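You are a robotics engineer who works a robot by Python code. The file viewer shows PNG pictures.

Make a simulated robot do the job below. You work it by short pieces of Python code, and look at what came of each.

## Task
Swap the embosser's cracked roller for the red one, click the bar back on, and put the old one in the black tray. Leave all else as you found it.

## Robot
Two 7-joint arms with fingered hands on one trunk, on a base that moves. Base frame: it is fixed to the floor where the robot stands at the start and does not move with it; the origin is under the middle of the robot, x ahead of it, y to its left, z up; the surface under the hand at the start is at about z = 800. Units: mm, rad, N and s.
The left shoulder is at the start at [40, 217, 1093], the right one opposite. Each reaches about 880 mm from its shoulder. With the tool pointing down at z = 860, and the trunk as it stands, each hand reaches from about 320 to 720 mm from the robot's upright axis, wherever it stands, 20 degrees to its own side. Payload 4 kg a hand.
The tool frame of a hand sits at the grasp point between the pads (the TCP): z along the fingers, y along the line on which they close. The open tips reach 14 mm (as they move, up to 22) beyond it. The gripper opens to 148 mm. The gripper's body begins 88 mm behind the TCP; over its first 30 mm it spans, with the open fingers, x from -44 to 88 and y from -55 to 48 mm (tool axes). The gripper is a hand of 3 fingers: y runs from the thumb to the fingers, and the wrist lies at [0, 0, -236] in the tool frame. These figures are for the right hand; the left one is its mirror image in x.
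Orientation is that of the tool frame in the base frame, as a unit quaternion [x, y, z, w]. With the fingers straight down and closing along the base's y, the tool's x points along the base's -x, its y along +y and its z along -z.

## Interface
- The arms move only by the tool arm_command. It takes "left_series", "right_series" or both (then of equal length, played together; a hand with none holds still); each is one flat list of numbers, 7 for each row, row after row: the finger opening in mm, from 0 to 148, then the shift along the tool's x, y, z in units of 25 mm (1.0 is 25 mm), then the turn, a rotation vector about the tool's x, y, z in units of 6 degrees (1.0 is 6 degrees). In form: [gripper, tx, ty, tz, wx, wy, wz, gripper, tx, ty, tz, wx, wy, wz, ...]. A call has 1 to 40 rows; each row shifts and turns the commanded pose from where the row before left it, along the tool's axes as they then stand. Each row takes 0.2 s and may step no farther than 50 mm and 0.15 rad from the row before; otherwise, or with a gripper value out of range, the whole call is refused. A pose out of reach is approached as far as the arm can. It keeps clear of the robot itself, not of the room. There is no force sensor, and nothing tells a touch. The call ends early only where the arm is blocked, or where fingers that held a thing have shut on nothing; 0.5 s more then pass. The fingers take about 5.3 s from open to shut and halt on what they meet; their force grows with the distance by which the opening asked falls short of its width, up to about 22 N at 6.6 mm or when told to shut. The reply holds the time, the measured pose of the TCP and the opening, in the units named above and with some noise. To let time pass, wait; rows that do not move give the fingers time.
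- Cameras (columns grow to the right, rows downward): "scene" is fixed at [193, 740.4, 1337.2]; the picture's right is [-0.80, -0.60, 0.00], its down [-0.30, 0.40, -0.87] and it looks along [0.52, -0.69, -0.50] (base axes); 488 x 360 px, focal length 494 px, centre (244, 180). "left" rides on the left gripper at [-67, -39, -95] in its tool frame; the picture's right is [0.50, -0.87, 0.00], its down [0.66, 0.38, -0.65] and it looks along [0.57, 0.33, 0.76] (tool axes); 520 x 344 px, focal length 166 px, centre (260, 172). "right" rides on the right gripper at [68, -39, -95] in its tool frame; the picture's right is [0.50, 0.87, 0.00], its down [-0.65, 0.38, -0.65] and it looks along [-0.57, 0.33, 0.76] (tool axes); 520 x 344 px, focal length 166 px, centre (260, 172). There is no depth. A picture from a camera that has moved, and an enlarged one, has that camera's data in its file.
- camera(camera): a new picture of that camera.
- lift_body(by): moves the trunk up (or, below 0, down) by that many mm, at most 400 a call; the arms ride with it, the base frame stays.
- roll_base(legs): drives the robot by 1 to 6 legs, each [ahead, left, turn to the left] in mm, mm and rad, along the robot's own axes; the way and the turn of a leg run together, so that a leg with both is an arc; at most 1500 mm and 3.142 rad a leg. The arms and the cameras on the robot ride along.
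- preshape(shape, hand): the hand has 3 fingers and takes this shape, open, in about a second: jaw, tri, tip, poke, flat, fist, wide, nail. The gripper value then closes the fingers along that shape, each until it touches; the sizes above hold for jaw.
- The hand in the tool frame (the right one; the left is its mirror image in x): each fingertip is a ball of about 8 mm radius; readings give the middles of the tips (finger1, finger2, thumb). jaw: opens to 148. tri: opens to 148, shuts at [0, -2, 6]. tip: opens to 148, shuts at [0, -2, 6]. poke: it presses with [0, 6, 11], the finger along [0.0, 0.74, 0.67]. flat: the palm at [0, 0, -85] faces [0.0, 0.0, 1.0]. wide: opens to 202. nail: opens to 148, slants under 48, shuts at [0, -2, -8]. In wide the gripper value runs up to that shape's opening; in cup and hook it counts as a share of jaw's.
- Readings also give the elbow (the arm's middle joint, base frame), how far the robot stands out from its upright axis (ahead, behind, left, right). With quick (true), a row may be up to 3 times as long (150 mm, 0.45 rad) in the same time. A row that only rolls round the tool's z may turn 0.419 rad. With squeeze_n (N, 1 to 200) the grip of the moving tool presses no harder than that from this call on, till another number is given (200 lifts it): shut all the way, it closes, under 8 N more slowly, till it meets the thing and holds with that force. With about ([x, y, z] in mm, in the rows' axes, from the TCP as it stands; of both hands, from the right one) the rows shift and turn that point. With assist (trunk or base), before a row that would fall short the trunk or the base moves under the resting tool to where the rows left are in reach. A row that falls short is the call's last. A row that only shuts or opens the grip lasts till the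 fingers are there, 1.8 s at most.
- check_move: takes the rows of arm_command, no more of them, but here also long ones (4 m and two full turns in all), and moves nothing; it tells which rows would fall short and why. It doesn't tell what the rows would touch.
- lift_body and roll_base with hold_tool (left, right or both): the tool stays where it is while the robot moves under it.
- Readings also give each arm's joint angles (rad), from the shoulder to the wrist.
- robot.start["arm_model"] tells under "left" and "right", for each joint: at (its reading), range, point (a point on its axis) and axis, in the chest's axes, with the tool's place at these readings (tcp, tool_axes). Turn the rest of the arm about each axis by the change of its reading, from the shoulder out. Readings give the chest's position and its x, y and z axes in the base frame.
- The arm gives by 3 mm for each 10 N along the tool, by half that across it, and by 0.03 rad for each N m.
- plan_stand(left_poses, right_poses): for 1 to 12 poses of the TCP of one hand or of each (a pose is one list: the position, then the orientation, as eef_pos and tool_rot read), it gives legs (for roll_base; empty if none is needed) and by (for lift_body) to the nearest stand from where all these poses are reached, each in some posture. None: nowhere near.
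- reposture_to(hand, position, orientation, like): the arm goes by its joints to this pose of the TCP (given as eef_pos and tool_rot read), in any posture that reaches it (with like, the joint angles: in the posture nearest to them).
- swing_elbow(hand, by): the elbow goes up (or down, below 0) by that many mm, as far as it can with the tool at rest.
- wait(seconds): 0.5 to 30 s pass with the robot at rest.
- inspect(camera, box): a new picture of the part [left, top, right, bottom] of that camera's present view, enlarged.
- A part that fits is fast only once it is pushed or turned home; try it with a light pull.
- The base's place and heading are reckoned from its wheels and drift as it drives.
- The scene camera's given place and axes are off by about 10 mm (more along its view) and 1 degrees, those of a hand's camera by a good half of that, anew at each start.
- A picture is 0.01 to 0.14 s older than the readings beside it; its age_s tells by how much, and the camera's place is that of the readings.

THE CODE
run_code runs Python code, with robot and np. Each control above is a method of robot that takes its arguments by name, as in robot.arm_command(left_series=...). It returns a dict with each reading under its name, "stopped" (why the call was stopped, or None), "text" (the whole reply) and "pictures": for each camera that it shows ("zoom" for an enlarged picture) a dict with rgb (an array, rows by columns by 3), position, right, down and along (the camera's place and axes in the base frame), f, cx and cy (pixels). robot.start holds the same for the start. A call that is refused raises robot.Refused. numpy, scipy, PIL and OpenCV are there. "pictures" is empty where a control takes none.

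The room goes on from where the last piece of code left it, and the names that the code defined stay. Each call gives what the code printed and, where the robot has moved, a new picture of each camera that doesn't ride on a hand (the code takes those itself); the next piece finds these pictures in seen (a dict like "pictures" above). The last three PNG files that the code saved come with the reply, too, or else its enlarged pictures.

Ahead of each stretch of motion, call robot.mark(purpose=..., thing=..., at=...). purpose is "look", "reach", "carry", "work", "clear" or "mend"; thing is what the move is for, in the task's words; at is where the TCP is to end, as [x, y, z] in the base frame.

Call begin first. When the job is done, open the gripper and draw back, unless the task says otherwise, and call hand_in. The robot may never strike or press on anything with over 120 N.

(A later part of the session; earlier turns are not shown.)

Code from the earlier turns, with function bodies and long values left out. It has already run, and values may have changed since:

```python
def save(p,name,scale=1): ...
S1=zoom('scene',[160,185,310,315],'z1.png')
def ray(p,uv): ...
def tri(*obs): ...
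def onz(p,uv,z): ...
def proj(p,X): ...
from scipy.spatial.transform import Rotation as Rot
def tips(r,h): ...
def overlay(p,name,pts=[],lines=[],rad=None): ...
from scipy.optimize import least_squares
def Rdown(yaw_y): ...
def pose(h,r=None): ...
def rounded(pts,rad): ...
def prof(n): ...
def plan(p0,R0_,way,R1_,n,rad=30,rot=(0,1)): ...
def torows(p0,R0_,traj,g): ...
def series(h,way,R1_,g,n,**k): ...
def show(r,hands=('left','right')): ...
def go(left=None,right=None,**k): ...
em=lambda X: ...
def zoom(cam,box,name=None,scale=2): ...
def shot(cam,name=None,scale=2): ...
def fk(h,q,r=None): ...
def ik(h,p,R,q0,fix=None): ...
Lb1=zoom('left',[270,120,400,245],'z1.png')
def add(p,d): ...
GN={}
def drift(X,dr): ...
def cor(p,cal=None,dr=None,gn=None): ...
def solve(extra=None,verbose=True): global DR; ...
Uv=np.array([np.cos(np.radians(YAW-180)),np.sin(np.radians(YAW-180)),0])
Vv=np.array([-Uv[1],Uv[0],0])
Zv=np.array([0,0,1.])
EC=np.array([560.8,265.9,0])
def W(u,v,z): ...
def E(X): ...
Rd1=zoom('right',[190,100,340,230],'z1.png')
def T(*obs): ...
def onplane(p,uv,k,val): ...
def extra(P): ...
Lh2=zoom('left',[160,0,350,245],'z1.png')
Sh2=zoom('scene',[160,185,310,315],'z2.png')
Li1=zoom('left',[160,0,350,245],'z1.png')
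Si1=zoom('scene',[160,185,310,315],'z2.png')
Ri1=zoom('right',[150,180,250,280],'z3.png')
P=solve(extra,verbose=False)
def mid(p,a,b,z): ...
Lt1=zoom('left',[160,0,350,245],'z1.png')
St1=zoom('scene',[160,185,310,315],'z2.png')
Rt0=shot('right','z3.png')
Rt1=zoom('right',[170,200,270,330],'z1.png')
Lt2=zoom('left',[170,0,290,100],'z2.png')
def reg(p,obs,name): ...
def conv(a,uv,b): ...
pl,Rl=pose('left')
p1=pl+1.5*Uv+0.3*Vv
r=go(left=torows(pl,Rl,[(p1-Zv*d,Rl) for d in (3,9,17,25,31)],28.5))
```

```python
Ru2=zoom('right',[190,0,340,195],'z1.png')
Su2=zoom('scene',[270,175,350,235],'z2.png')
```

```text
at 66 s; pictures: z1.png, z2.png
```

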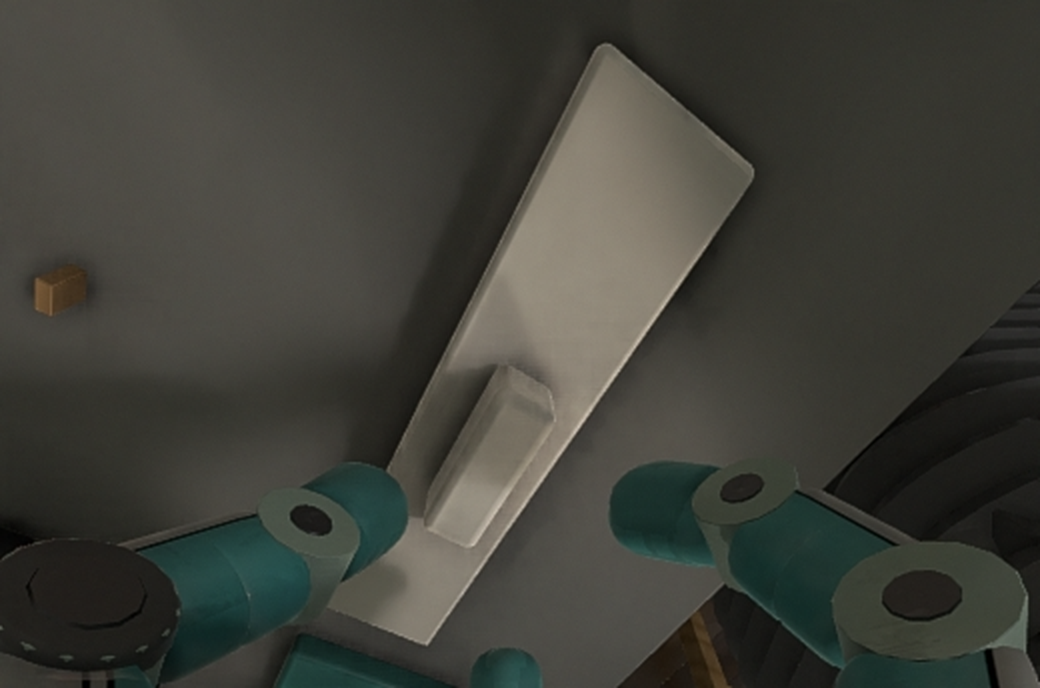

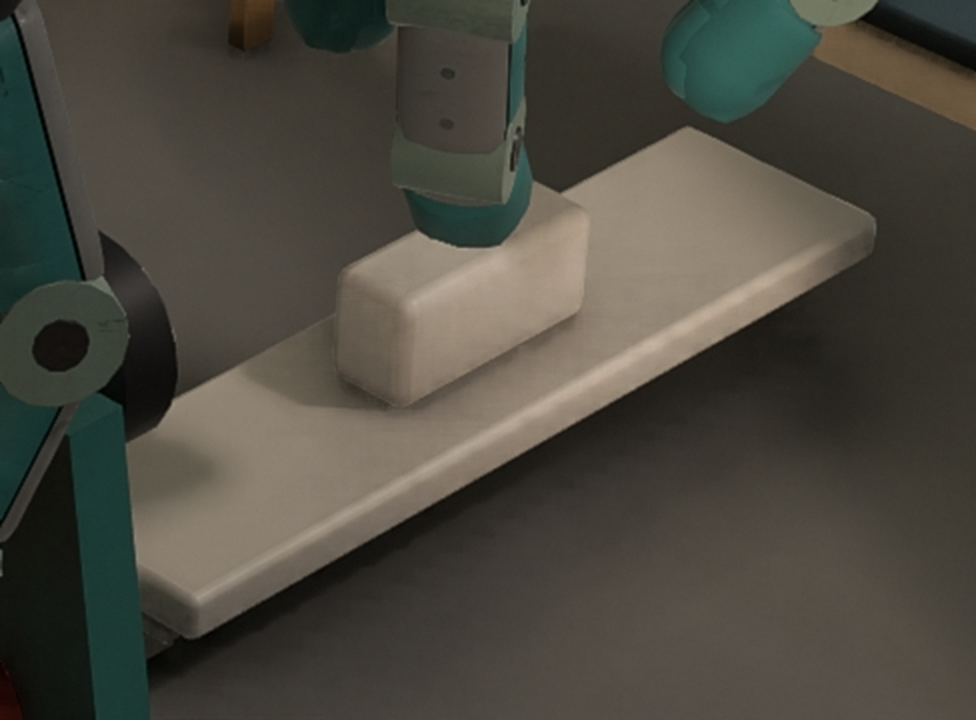

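```python
BARM={'bar++':(18.9,79.8,0),'bar-+':(-18.9,79.8,0),'bar--':(-18.9,-79.8,0),'bar+-':(18.9,-79.8,0),'h++':(6.4,21.1,20),'h-+':(-6.4,21.1,20),'h--':(-6.4,-21.1,20),'h+-':(6.4,-21.1,20)}
ME=np.stack([Uv,Vv,Zv],1)
def barpose(views,x0):
    qs=[(cor(p),o) for p,o in views]
    def res(x):
        out=[]
        for q,o in qs:
            for k,uv in o.items():
                X=EC+ME@(Rot.from_rotvec(np.radians(x[3:])).apply(BARM[k])+x[:3])
                out+=list((proj(q,X)-uv)/(q['f']*q['scale'])*((X-q['position'])@q['along']))
        return out
    s=least_squares(res,np.r_[x0,0,0,0]); return s.x,round(float(np.sqrt(np.mean(s.fun**2))),2)
oR={'bar+-':(609,52),'bar--':(752,176),'bar-+':(428,644),'h++':(430,527),'h-+':(473,547),'h--':(552,422),'h+-':(510,393)}
oS={'bar+-':(687,127),'bar--':(874,220),'bar-+':(194,600),'h++':(343,272),'h-+':(406,302),'h--':(585,211)}
b1=barpose([(Ru2,oR)],(25,-205,834)); b2=barpose([(Ru2,oR),(Su2,oS)],(25,-205,834)); Ru2['grp']='Rt'; b3=barpose([(Ru2,oR),(Su2,oS)],(25,-205,834))
pr,Rr=pose('right'); pl,Rl=pose('left'); print(b1,b2,b3,E(pr),sep='\n')
b=(b1[0]+b2[0])/2
G=W(b[0]-5.5,b[1]+0.1,b[2]+0.8+16.0); print(E(G))
assert np.linalg.norm(E(G)-[20,-205,850.5])<4
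robot.mark(purpose='carry',thing='the yellow roller',at=(pl-17.3*Zv).tolist())
tr_l=plan(pl,Rl,[pl-17.3*Zv],Rl,6); tr_r=plan(pr,Rr,[G],Rdown(170.1+b[5]),6)
r=go(left=torows(pl,Rl,tr_l,28.5),right=torows(pr,Rr,tr_r,38)); print(E(r['right_eef_pos']),E(r['left_eef_pos']))
Sv1=zoom('scene',[160,185,310,315],'z1.png'); Rv1=zoom('right',[190,100,340,230],'z2.png'); Sv2=zoom('scene',[270,175,350,235],'z3.png'); Rv2=zoom('right',[170,190,270,305]); Lv2=zoom('left',[310,170,390,260])
```

```text
(array([  26.06, -206.6 ,  834.  ,   -0.04,   -0.04,   -1.05]), 0.33)
(array([  26.12, -206.47,  833.8 ,    0.19,   -0.15,   -1.02]), 0.33)
(array([  25.92, -207.02,  833.52,    0.13,   -0.2 ,   -1.03]), 0.52)
[  19.66 -204.57  892.5 ]
[  20.59 -206.43  850.7 ]
t 67.8 stopped None
left [555.  268.  882.4] yawY 170.02 z [0.001, -0.002, -1.0] w 32.4 [[-13.0, 13.9, 2.7], [12.8, 12.7, 2.6], [0.6, -27.6, 7.5]] elbow [370.4, 456.7, 1220.5] q [1.96, 0.141, -2.053, 1.59, -1.557, 1.379, 0.36]
right [545.7  59.5 850. ] yawY 168.72 z [0.003, -0.0, -1.0] w 37.6 [[22.8, 12.5, 5.6], [-23.1, 13.4, 5.6], [-0.1, -26.9, 6.1]] elbow [543.1, -216.0, 1134.7] q [1.751, 0.775, -1.824, 2.143, -2.044, 1.672, 1.388]
[  20.61 -205.92  850.  ] [ -6.07   1.07 882.4 ]
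at 68 s; pictures: scene, z1.png, z2.png, z3.png
```

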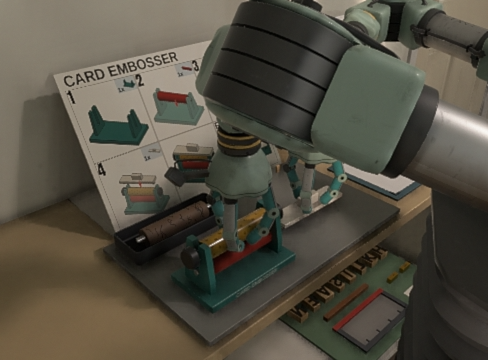

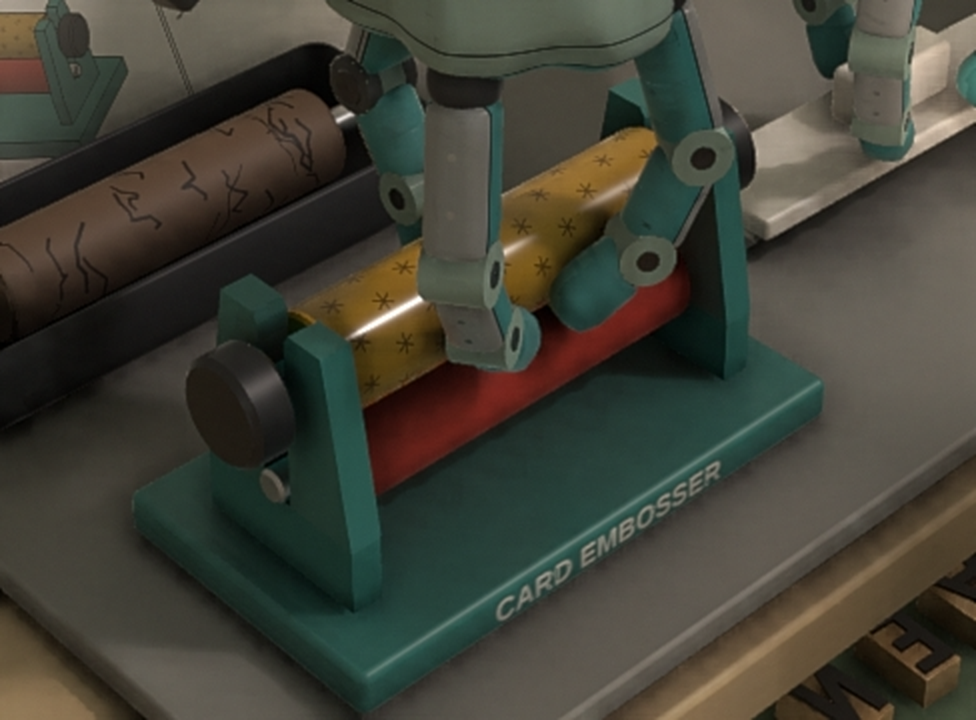

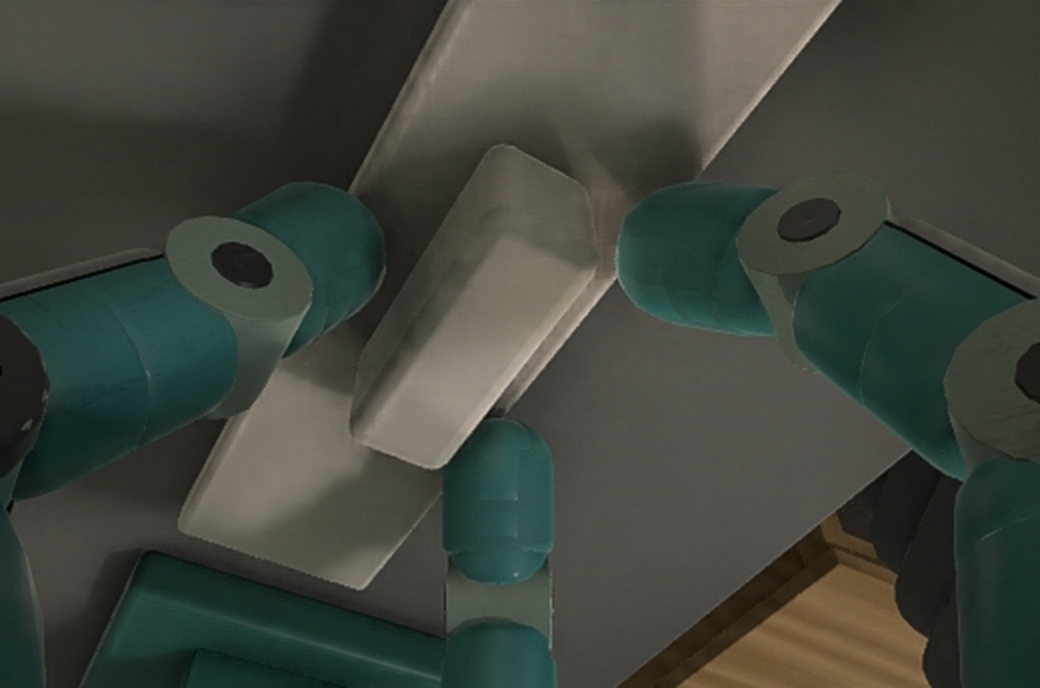

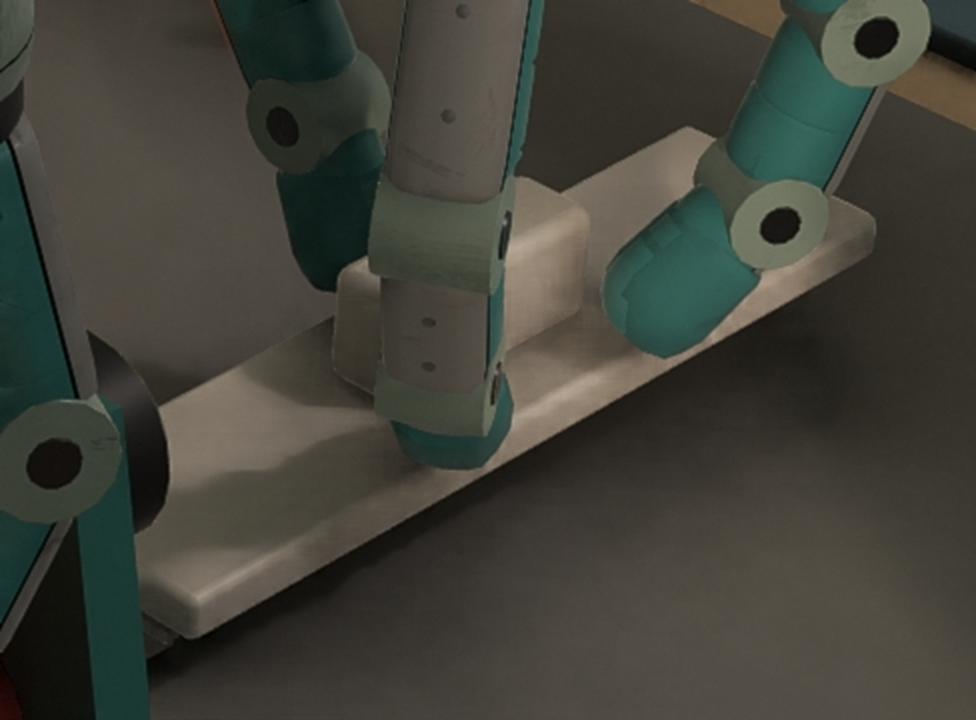

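```python
print(onplane(Sv2,(665,357),1,-231))
pr,Rr=pose('right'); pl,Rl=pose('left')
REST=W(-50,250,1020)
robot.mark(purpose='clear',thing='the yellow roller',at=REST.tolist())
tr_l=[(pl,Rl)]*4+plan(pl,Rl,[pl+Zv*85,REST],Rdown(170),12,rad=40)
tr_r=[(pr-Zv*0.7,Rr)]*16
r=go(left=torows(pl,Rl,tr_l,[60]*6+[90]*10),right=torows(pr,Rr,tr_r,18),squeeze_n=7); print(E(r['right_eef_pos']),E(r['left_eef_pos']))
Rw1=zoom('right',[190,100,340,230],'z1.png'); Sw2=zoom('scene',[270,175,350,235],'z2.png'); Sw1=zoom('scene',[160,185,310,315],'z3.png')
```

```text
[   4.61 -231.    831.76]
t 72.8 stopped None
left [ 554.5  520.4 1018.4] yawY 170.02 z [0.001, -0.002, -1.0] w 89.1 [[-46.0, 26.3, 6.0], [46.8, 26.9, 6.4], [-0.3, -53.3, 6.2]] elbow [269.1, 554.9, 1267.8] q [2.176, 0.487, -2.197, 1.255, -1.52, 1.766, -0.503]
right [545.   60.4 848.7] yawY 168.72 z [0.003, -0.0, -1.0] w 23.8 [[11.9, 8.9, 3.4], [-11.4, 9.0, 4.1], [-0.5, -19.4, 4.6]] elbow [543.1, -216.0, 1134.7] q [1.749, 0.777, -1.826, 2.143, -2.046, 1.67, 1.386]
[  19.77 -205.16  848.7 ] [ -49.96  249.63 1018.4 ]
at 73 s; pictures: scene, z1.png, z2.png, z3.png
```

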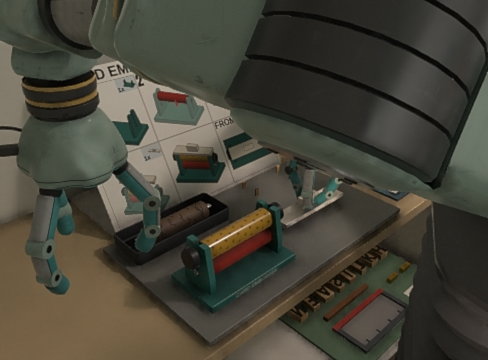

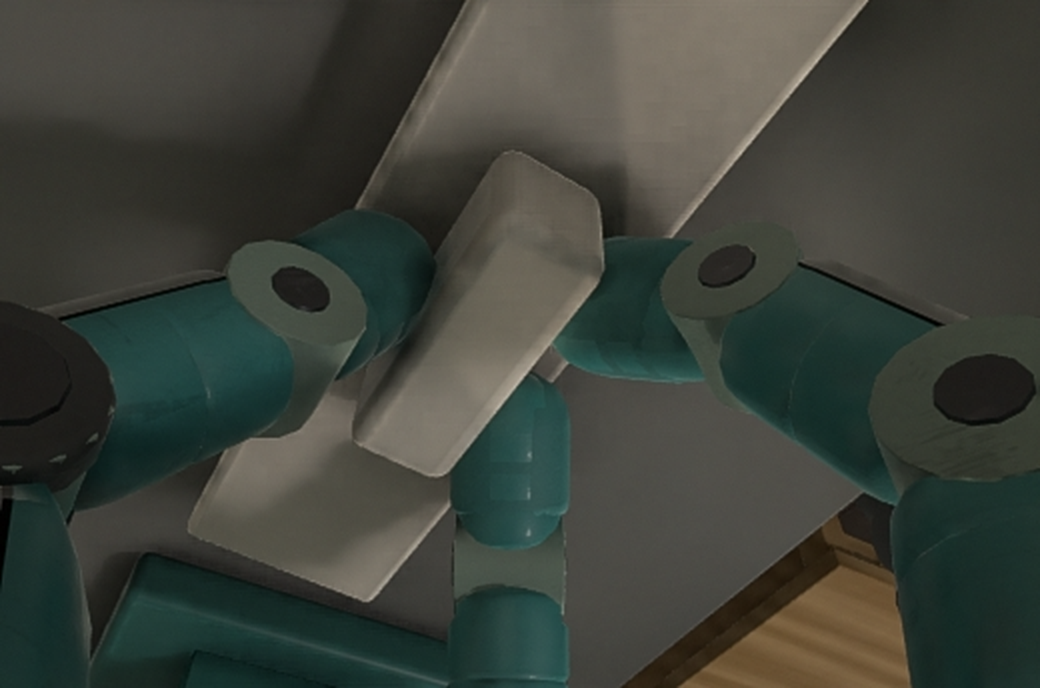

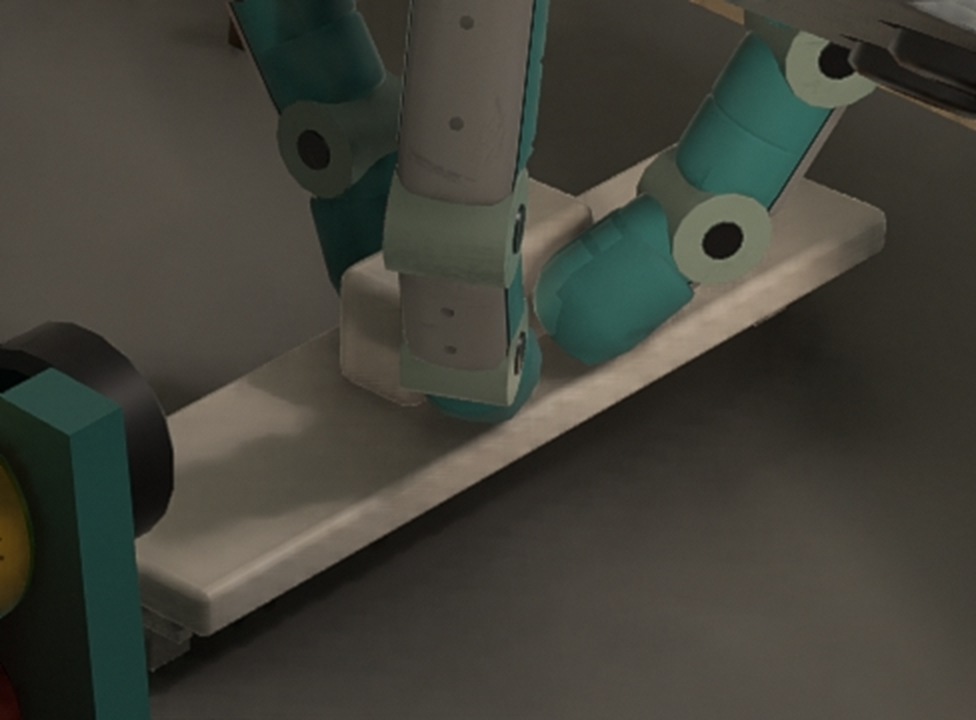

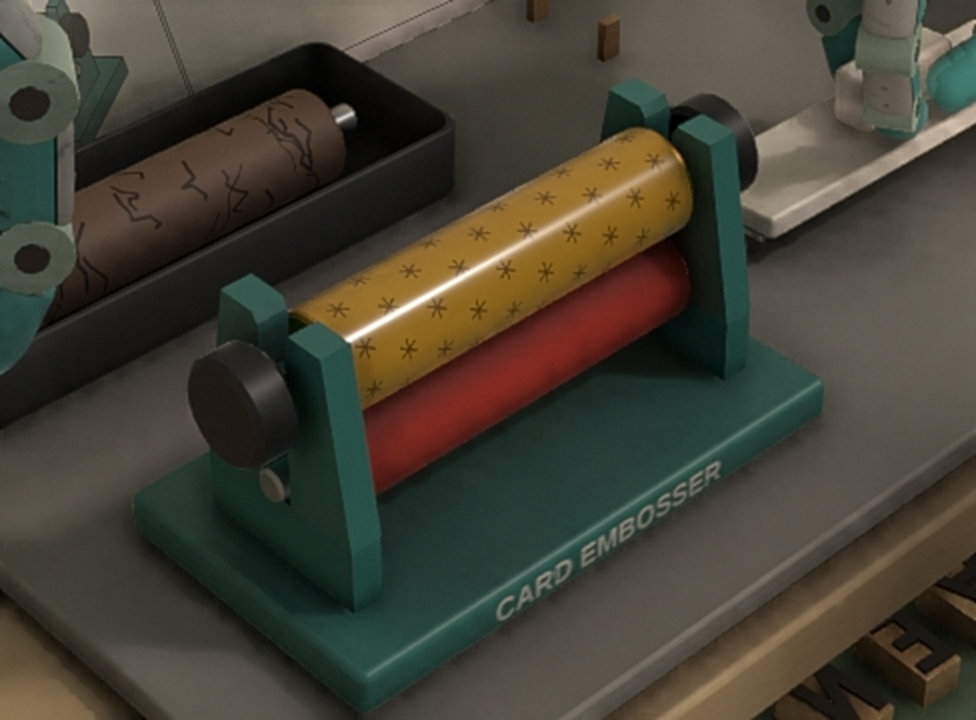

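```python
pr,Rr=pose('right')
robot.mark(purpose='carry',thing='the bar',at=W(-5,0,928).tolist())
r=go(right=series('right',[pr+Zv*22],None,18,4)); print(E(r['right_eef_pos']))
Rx1=zoom('right',[190,100,340,230],'z1.png'); Sx2=zoom('scene',[270,175,350,235],'z2.png'); Rx2=zoom('right',[180,0,370,220],'z3.png')
```

```text
t 73.9 stopped None
right [544.7  59.2 871.6] yawY 168.72 z [0.003, -0.0, -1.0] w 23.8 [[11.9, 8.9, 3.4], [-11.4, 9.0, 4.1], [-0.5, -19.4, 4.6]] elbow [538.1, -216.7, 1147.7] q [1.794, 0.784, -1.805, 2.147, -2.007, 1.709, 1.361]
[  19.68 -206.39  871.6 ]
at 74 s; pictures: scene, z1.png, z2.png, z3.png
```

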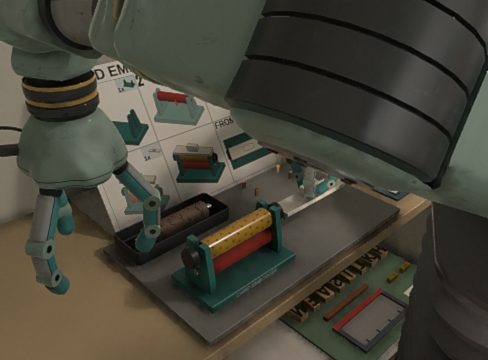

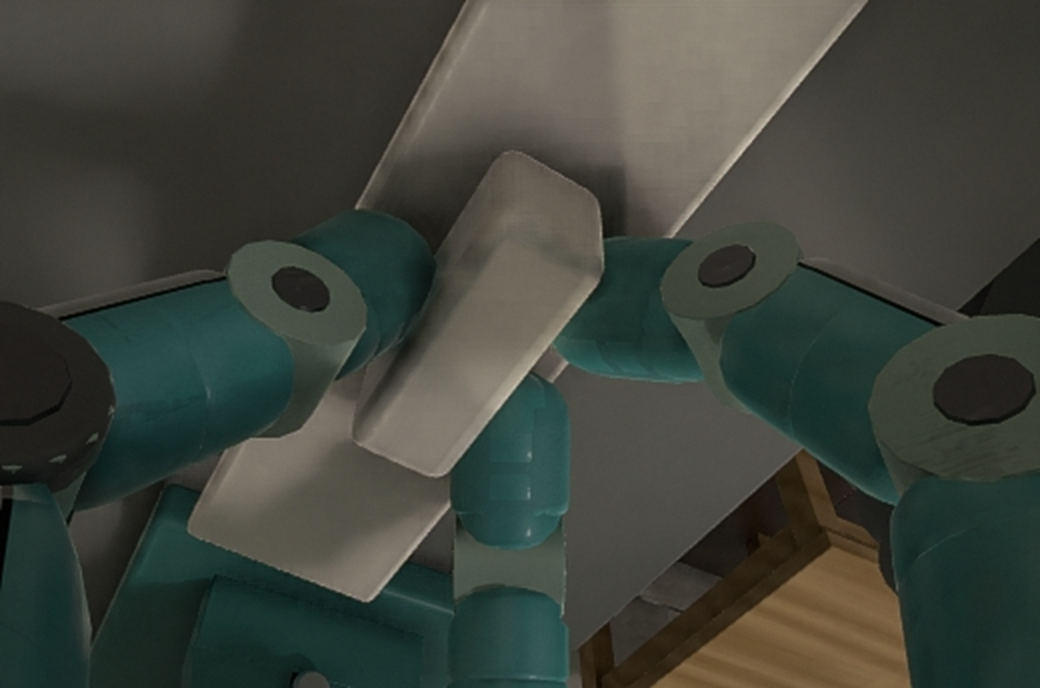

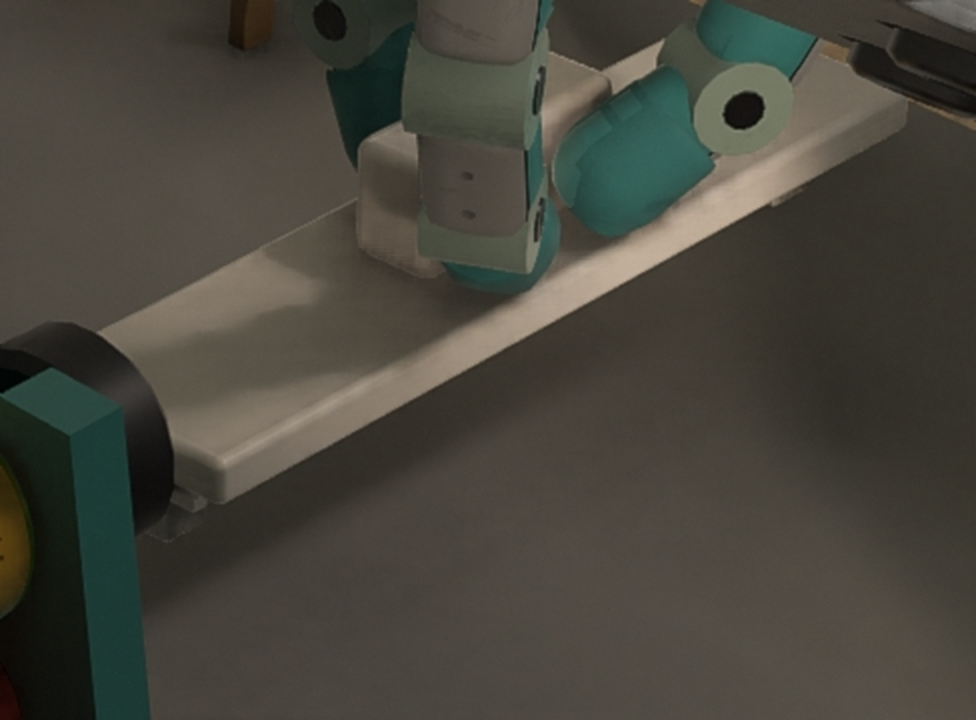

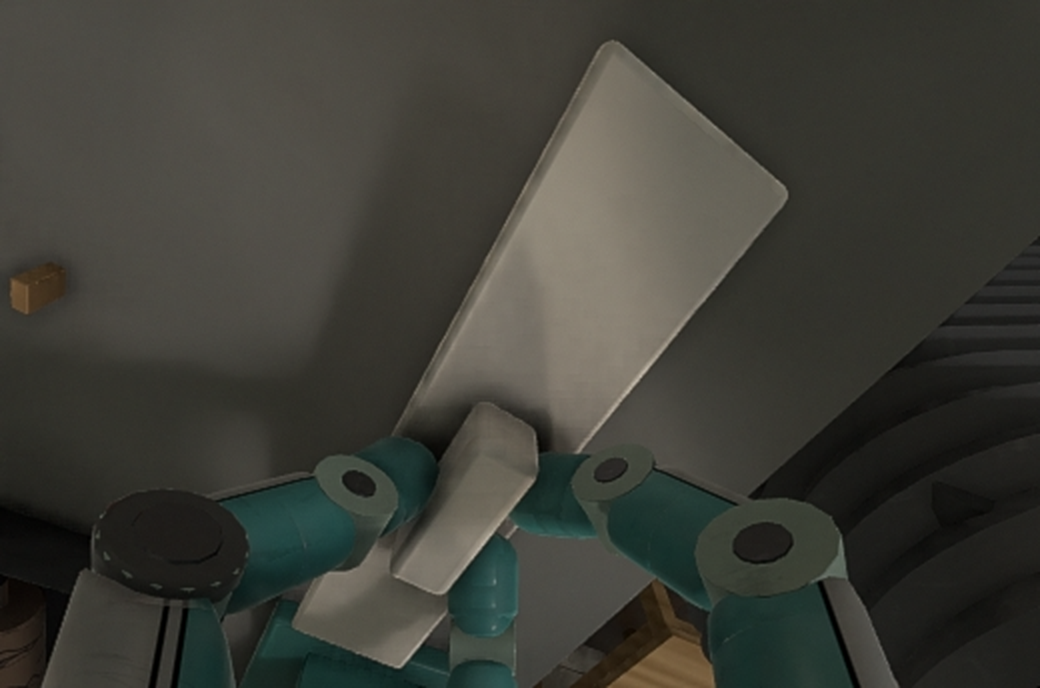

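```python
oA={'bar+-':(616,51),'bar--':(786,197)}; oB={'bar++':(191,529),'bar-+':(370,600),'h++':(358,441),'h-+':(441,476),'h--':(600,270),'h+-':(513,228)}
b,e=barpose([(Rx2,oA),(Rx1,oB)],(25,-205,856)); print(b,e)
bb,e2=barpose([(Rx2,oA),(Rx1,oB),(Sx2,{'bar-+':(223,465),'h++':(362,144),'h--':(608,79)})],(25,-205,856)); print(bb,e2)
print('check at home',barpose([(Rd1,{'bar++':(173,519),'bar-+':(350,578),'h++':(340,425),'h-+':(421,460),'h--':(575,263),'h+-':(489,224)})],(0,0,911)))
def target(b,goal,r=None):
    pr,Rr=pose('right',r)
    Rb_=Rot.from_matrix(ME)*Rot.from_rotvec(np.radians(b[3:]))*Rot.from_matrix(ME).inv()
    D=Rb_.inv(); return W(*goal)+D.apply(pr-W(*b[:3])),D*Rr
pt,Rt_=target(b,(0.3,0.2,931.5)); print(E(pt),Rt_.as_matrix())
assert e<0.8 and np.linalg.norm(b[3:])<8
pr,Rr=pose('right')
r=go(right=series('right',[np.r_[pr[:2],968],np.r_[pt[:2],968],pt],Rt_,18,14,rad=28)); print(E(r['right_eef_pos']))
Ry1=zoom('right',[190,100,340,230]); Ry2=zoom('right',[180,0,370,220],'z1.png'); Sy1=zoom('scene',[160,185,310,315],'z2.png'); Ly1=zoom('left',[290,130,400,250],'z3.png')
```

```text
[  23.28 -207.69  857.65   -0.13    3.39   -1.22] 0.36
[  23.19 -207.48  857.31   -0.1     3.75   -1.15] 0.42
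check at home (array([ -1.14,   2.55, 909.08,   0.29,  -0.11,  -0.7 ]), 0.39)
[ -4.14   1.38 945.21] [[-0.17 -0.98  0.06]
 [-0.98  0.17 -0.01]
 [-0.   -0.06 -1.  ]]
t 77.7 stopped None
right [556.8 269.  944.9] yawY 170.50 z [0.062, -0.005, -0.998] w 23.2 [[11.9, 8.9, 3.4], [-10.8, 8.7, 3.5], [0.1, -18.9, 6.4]] elbow [545.5, -8.7, 1201.7] q [1.885, 0.201, -1.73, 1.592, -1.89, 1.794, 1.312]
[ -4.47   2.37 944.9 ]
at 78 s; pictures: scene, z1.png, z2.png, z3.png
```

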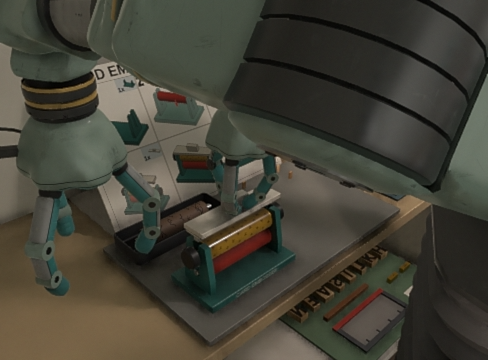

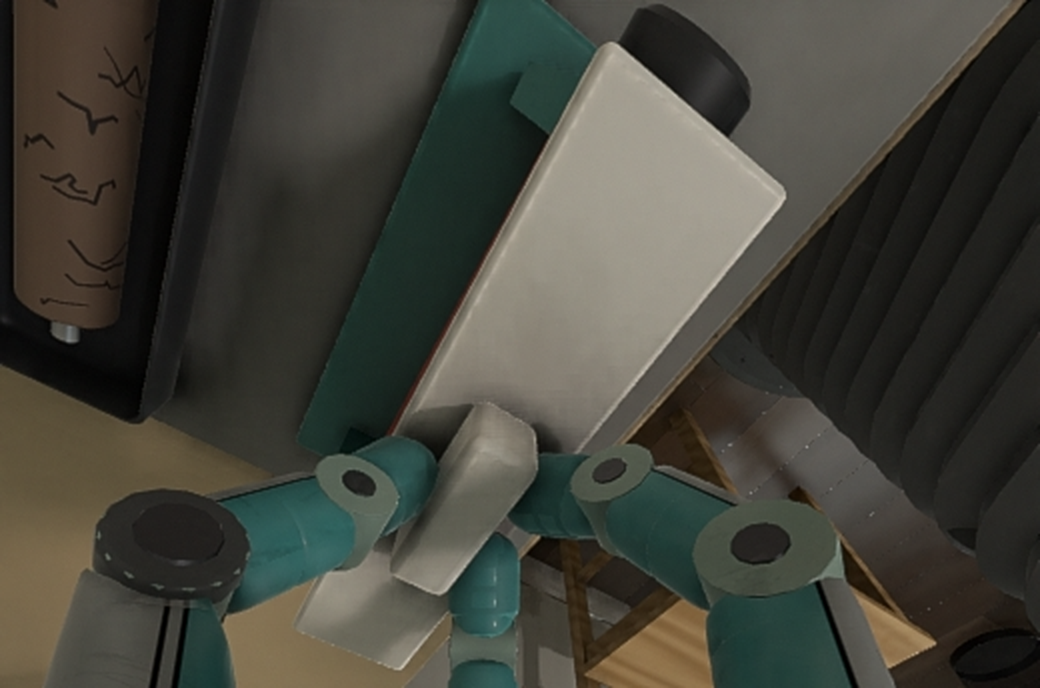

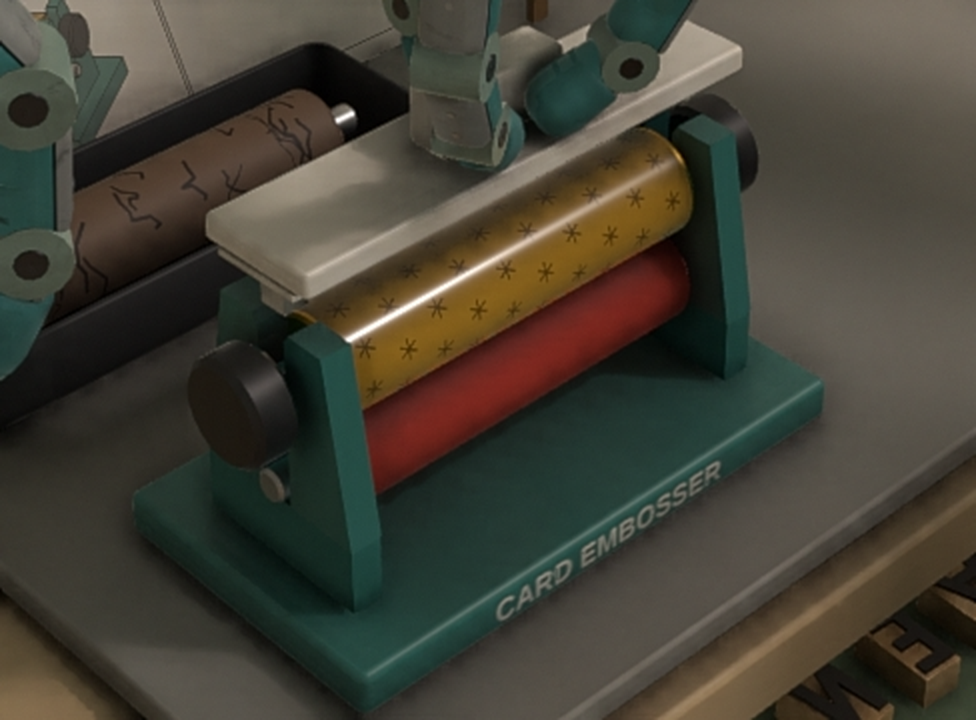

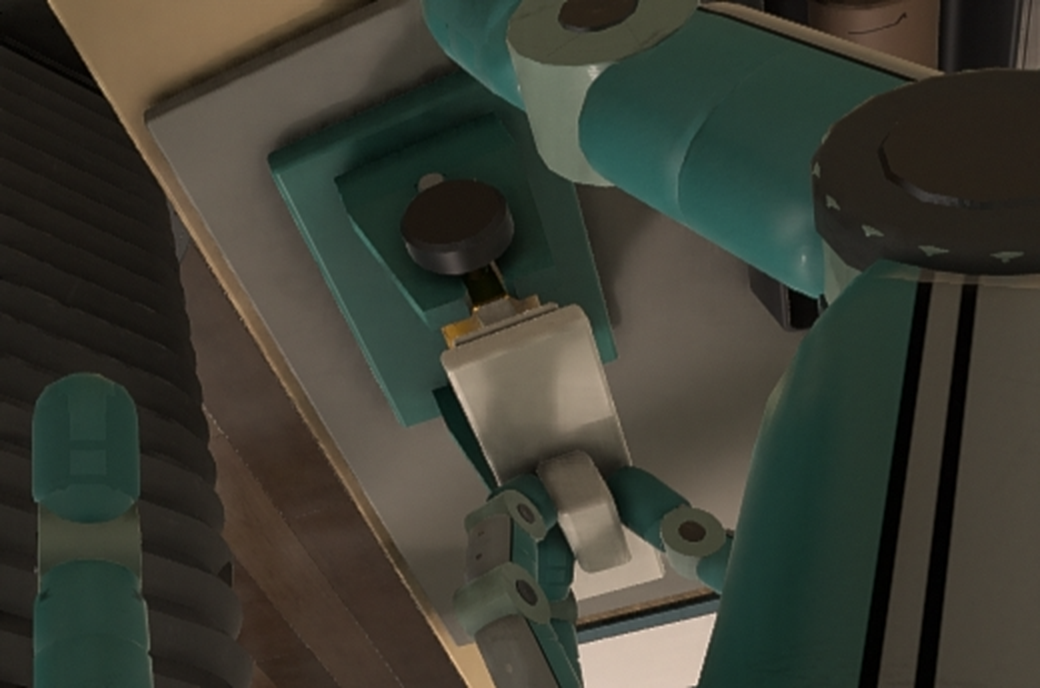

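```python
reg(Ly1,[('mat-+',(146,121)),('base-+',(273,168)),('foot-+',(335,180)),('k-+o',(422,314)),('base--',(405,426)),('base+-',(618,356))],'Ly')
oS={'bar++':(207,213),'bar-+':(302,276),'bar--':(742,46)}
oL={'bar-+':(450,369),'bar++':(589,320),'bar+-':(662,575),'h--':(583,573),'h+-':(629,561)}
oR={'bar+-':(615,52),'bar--':(784,197),'bar++':(296,629),'bar-+':(404,669)}
print('home by same method',barpose([(S1,{'bar++':(210,275),'bar-+':(303,340),'bar--':(742,105)}),(Lb1,{'bar-+':(506,338),'bar++':(636,290),'bar+-':(705,555),'h--':(634,542),'h+-':(673,531)})],(0,0,911)))
print(barpose([(Sy1,oS),(Ly1,oL)],(0,0,931)))
print(barpose([(Sy1,oS),(Ly1,oL),(Ry2,oR)],(0,0,931)))
print(barpose([(Ry2,oR)],(0,0,931)), onplane(Ry2,(299,442),2,825),E(P['base++']))
Sy2=zoom('scene',[175,215,225,260],'z1.png'); Ly2=zoom('left',[320,165,365,200],'z2.png'); Ly2['grp']='Ly'
```

```text
Ly [ 0.97 -1.1   0.97] [-0.06 -0.04  0.11] rms 0.96
home by same method (array([  0.3 ,   0.26, 911.44,   0.17,   0.36,  -0.22]), 0.21)
(array([  0.69,   0.28, 929.55,   0.89,   0.79,   0.32]), 0.59)
(array([  0.18,   0.7 , 929.69,   0.86,   0.9 ,   0.56]), 0.85)
(array([ -1.09,   0.93, 927.83,   1.24,  -0.15,   0.8 ]), 0.31) [ 47.84  88.07 825.  ] [ 49.15  89.32 824.84]
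at 78 s; pictures: z1.png, z2.png
```

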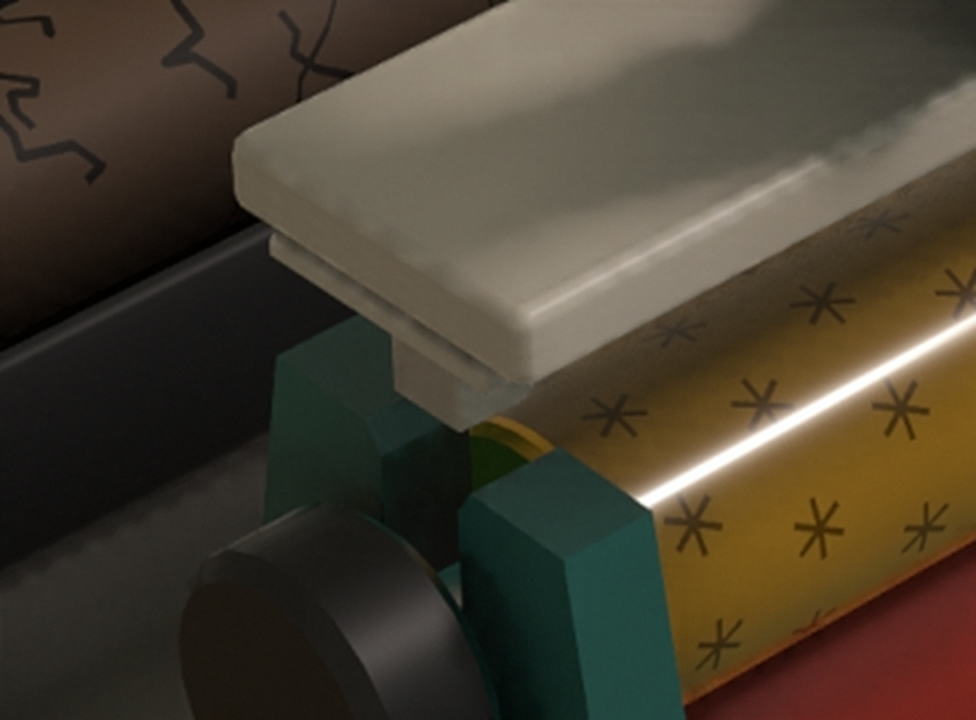

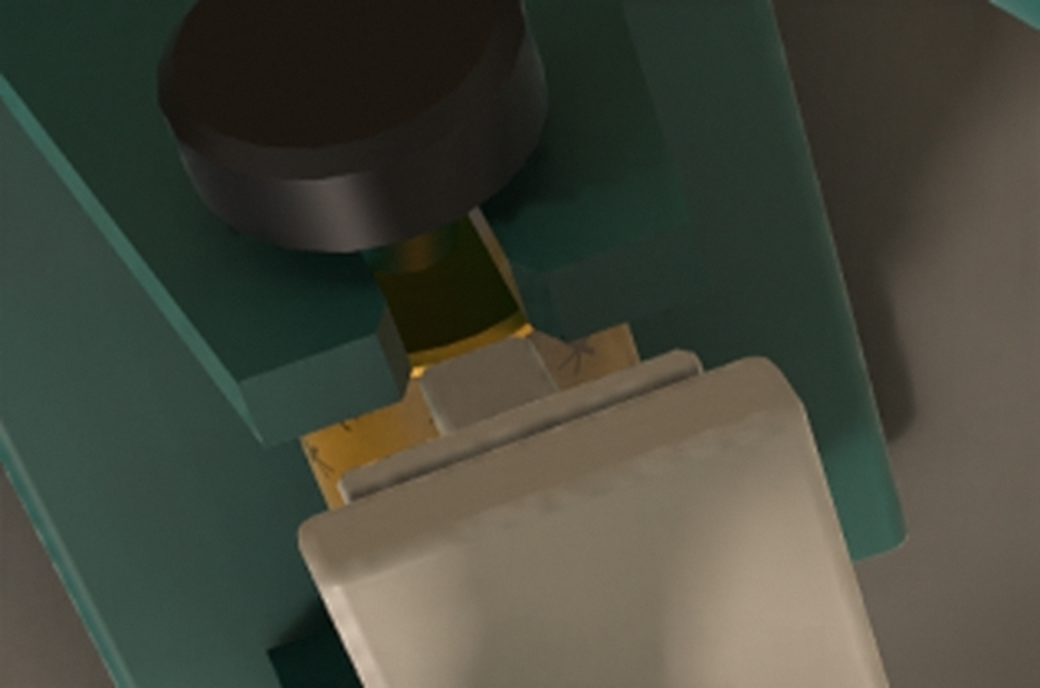

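```python
print('lug',T((Sy2,(460,431)),(Ly2,(418,371))),T((Sy2,(396,389)),(Ly2,(526,334))))
print('cheek',T((Sy2,(566,561)),(Ly2,(239,380))),T((Sy2,(652,512)),(Ly2,(264,447))),T((Sy2,(275,359)),(Ly2,(689,222))))
b=np.array([0.5,0.4,929.6,0.8,0.3,0.55])
pt,Rt_=target(b,(0.3,0.26,929.6)); pr,Rr=pose('right'); print(E(pt)-E(pr))
r=go(right=torows(pr,Rr,[(pt-Zv*d,Rt_) for d in (2,5,9,12,14)],18)); print(E(r['right_eef_pos']))
Rz1=zoom('right',[190,100,340,230]); Rz2=zoom('right',[180,0,370,220],'z1.png'); Sz1=zoom('scene',[160,185,310,315],'z2.png'); Lz1=zoom('left',[290,130,400,250],'z3.png'); Lz1['grp']='Ly'
```

```text
lug (array([ -5.09,  75.54, 909.63]), [0.0, 0.0]) (array([  4.24,  75.14, 909.11]), [0.2, 0.2])
cheek (array([-19.23,  75.53, 903.56]), [0.0, 0.0]) (array([-19.59,  66.09, 904.05]), [0.0, 0.0]) (array([ 20.11,  76.46, 904.42]), [0.2, 0.2])
[-0.26  0.12 -0.06]
t 79.2 stopped None
right [555.9 267.3 930.5] yawY 169.97 z [0.063, -0.028, -0.998] w 22.4 [[11.9, 8.9, 3.4], [-10.8, 8.7, 3.5], [0.1, -18.9, 6.4]] elbow [545.6, -6.8, 1195.1] q [1.868, 0.187, -1.747, 1.59, -1.904, 1.791, 1.332]
[ -5.07   0.54 930.5 ]
at 79 s; pictures: scene, z1.png, z2.png, z3.png
```

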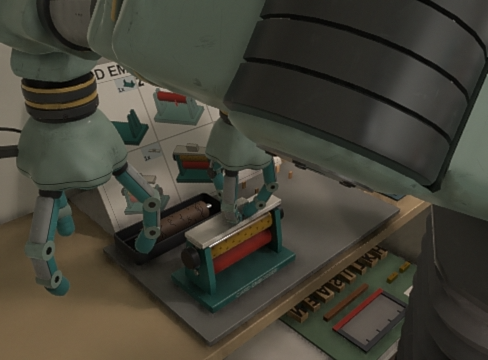

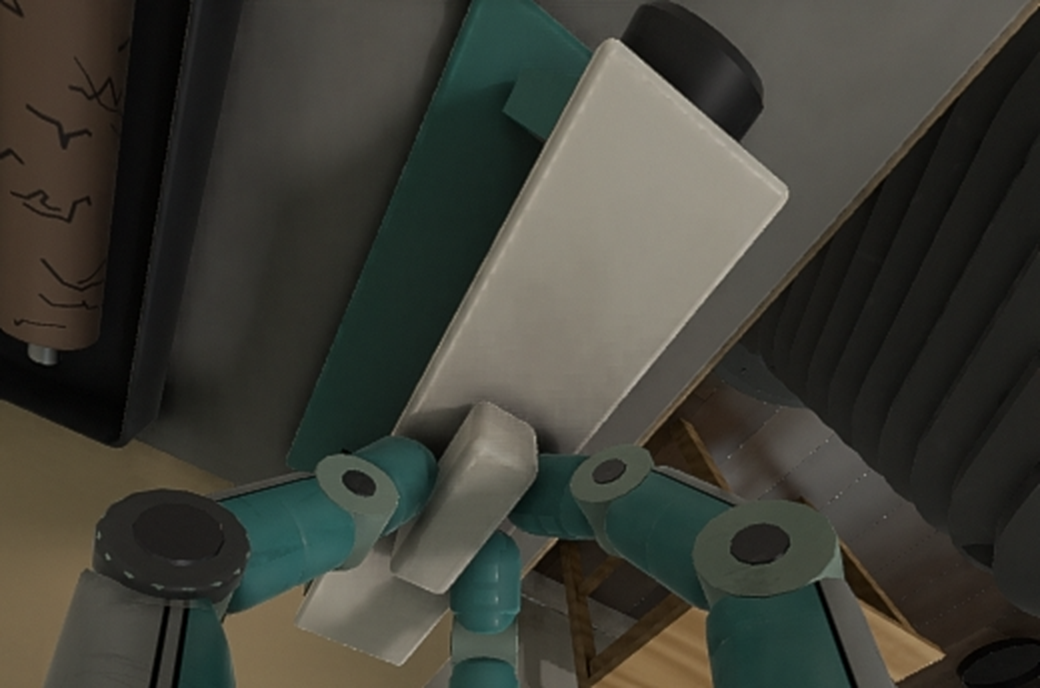

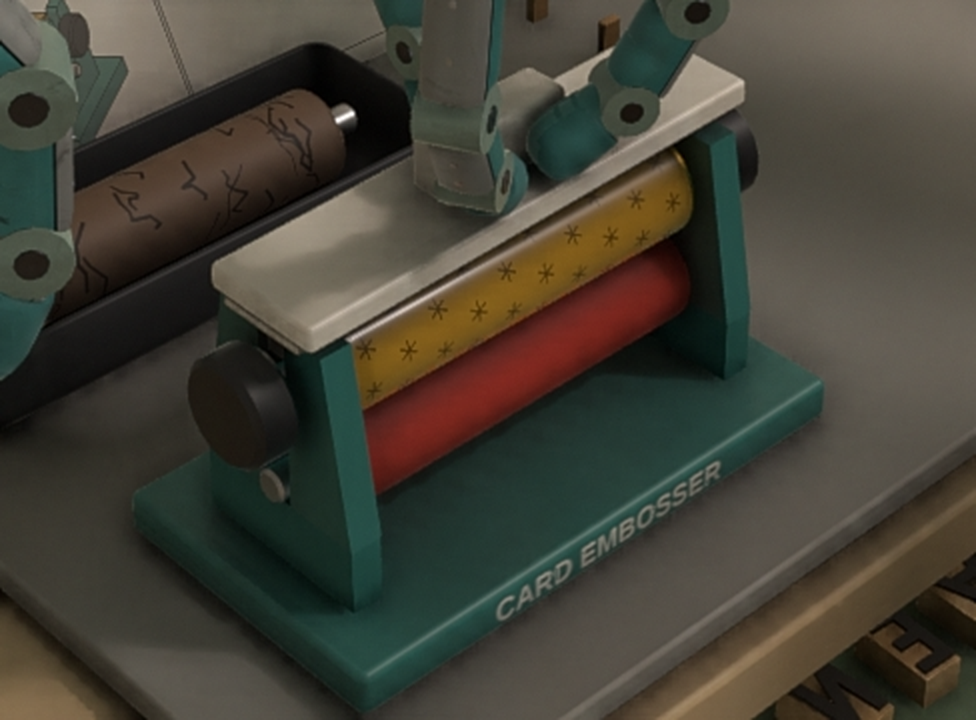

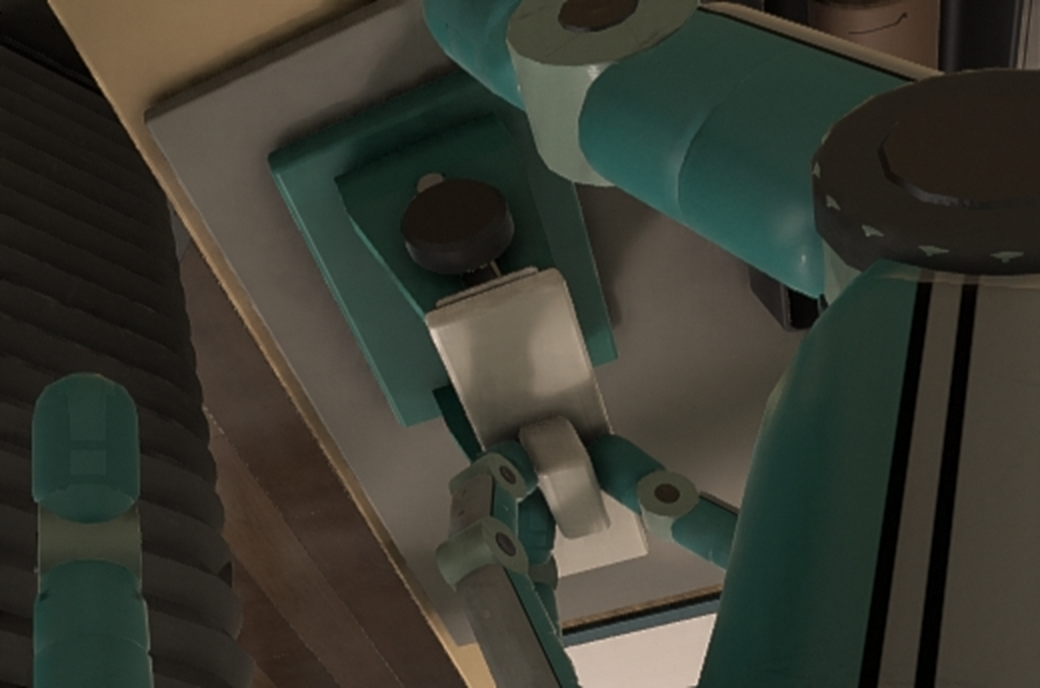

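```python
print(barpose([(Sz1,{'bar++':(213,264),'bar-+':(310,328),'bar--':(745,81)}),(Lz1,{'bar-+':(432,330),'bar++':(564,281),'bar+-':(647,552),'h--':(568,539),'h+-':(610,527)})],(0,0,915)))
Sz2=zoom('scene',[175,222,225,272],'z1.png'); Lz2=zoom('left',[320,160,365,195],'z2.png'); Lz2['grp']='Ly'; Sz3=zoom('scene',[245,190,295,230],'z3.png')
```

```text
(array([  0.43,  -1.01, 915.74,  -1.16,   0.76,   0.15]), 0.42)
at 79 s; pictures: z1.png, z2.png, z3.png
```

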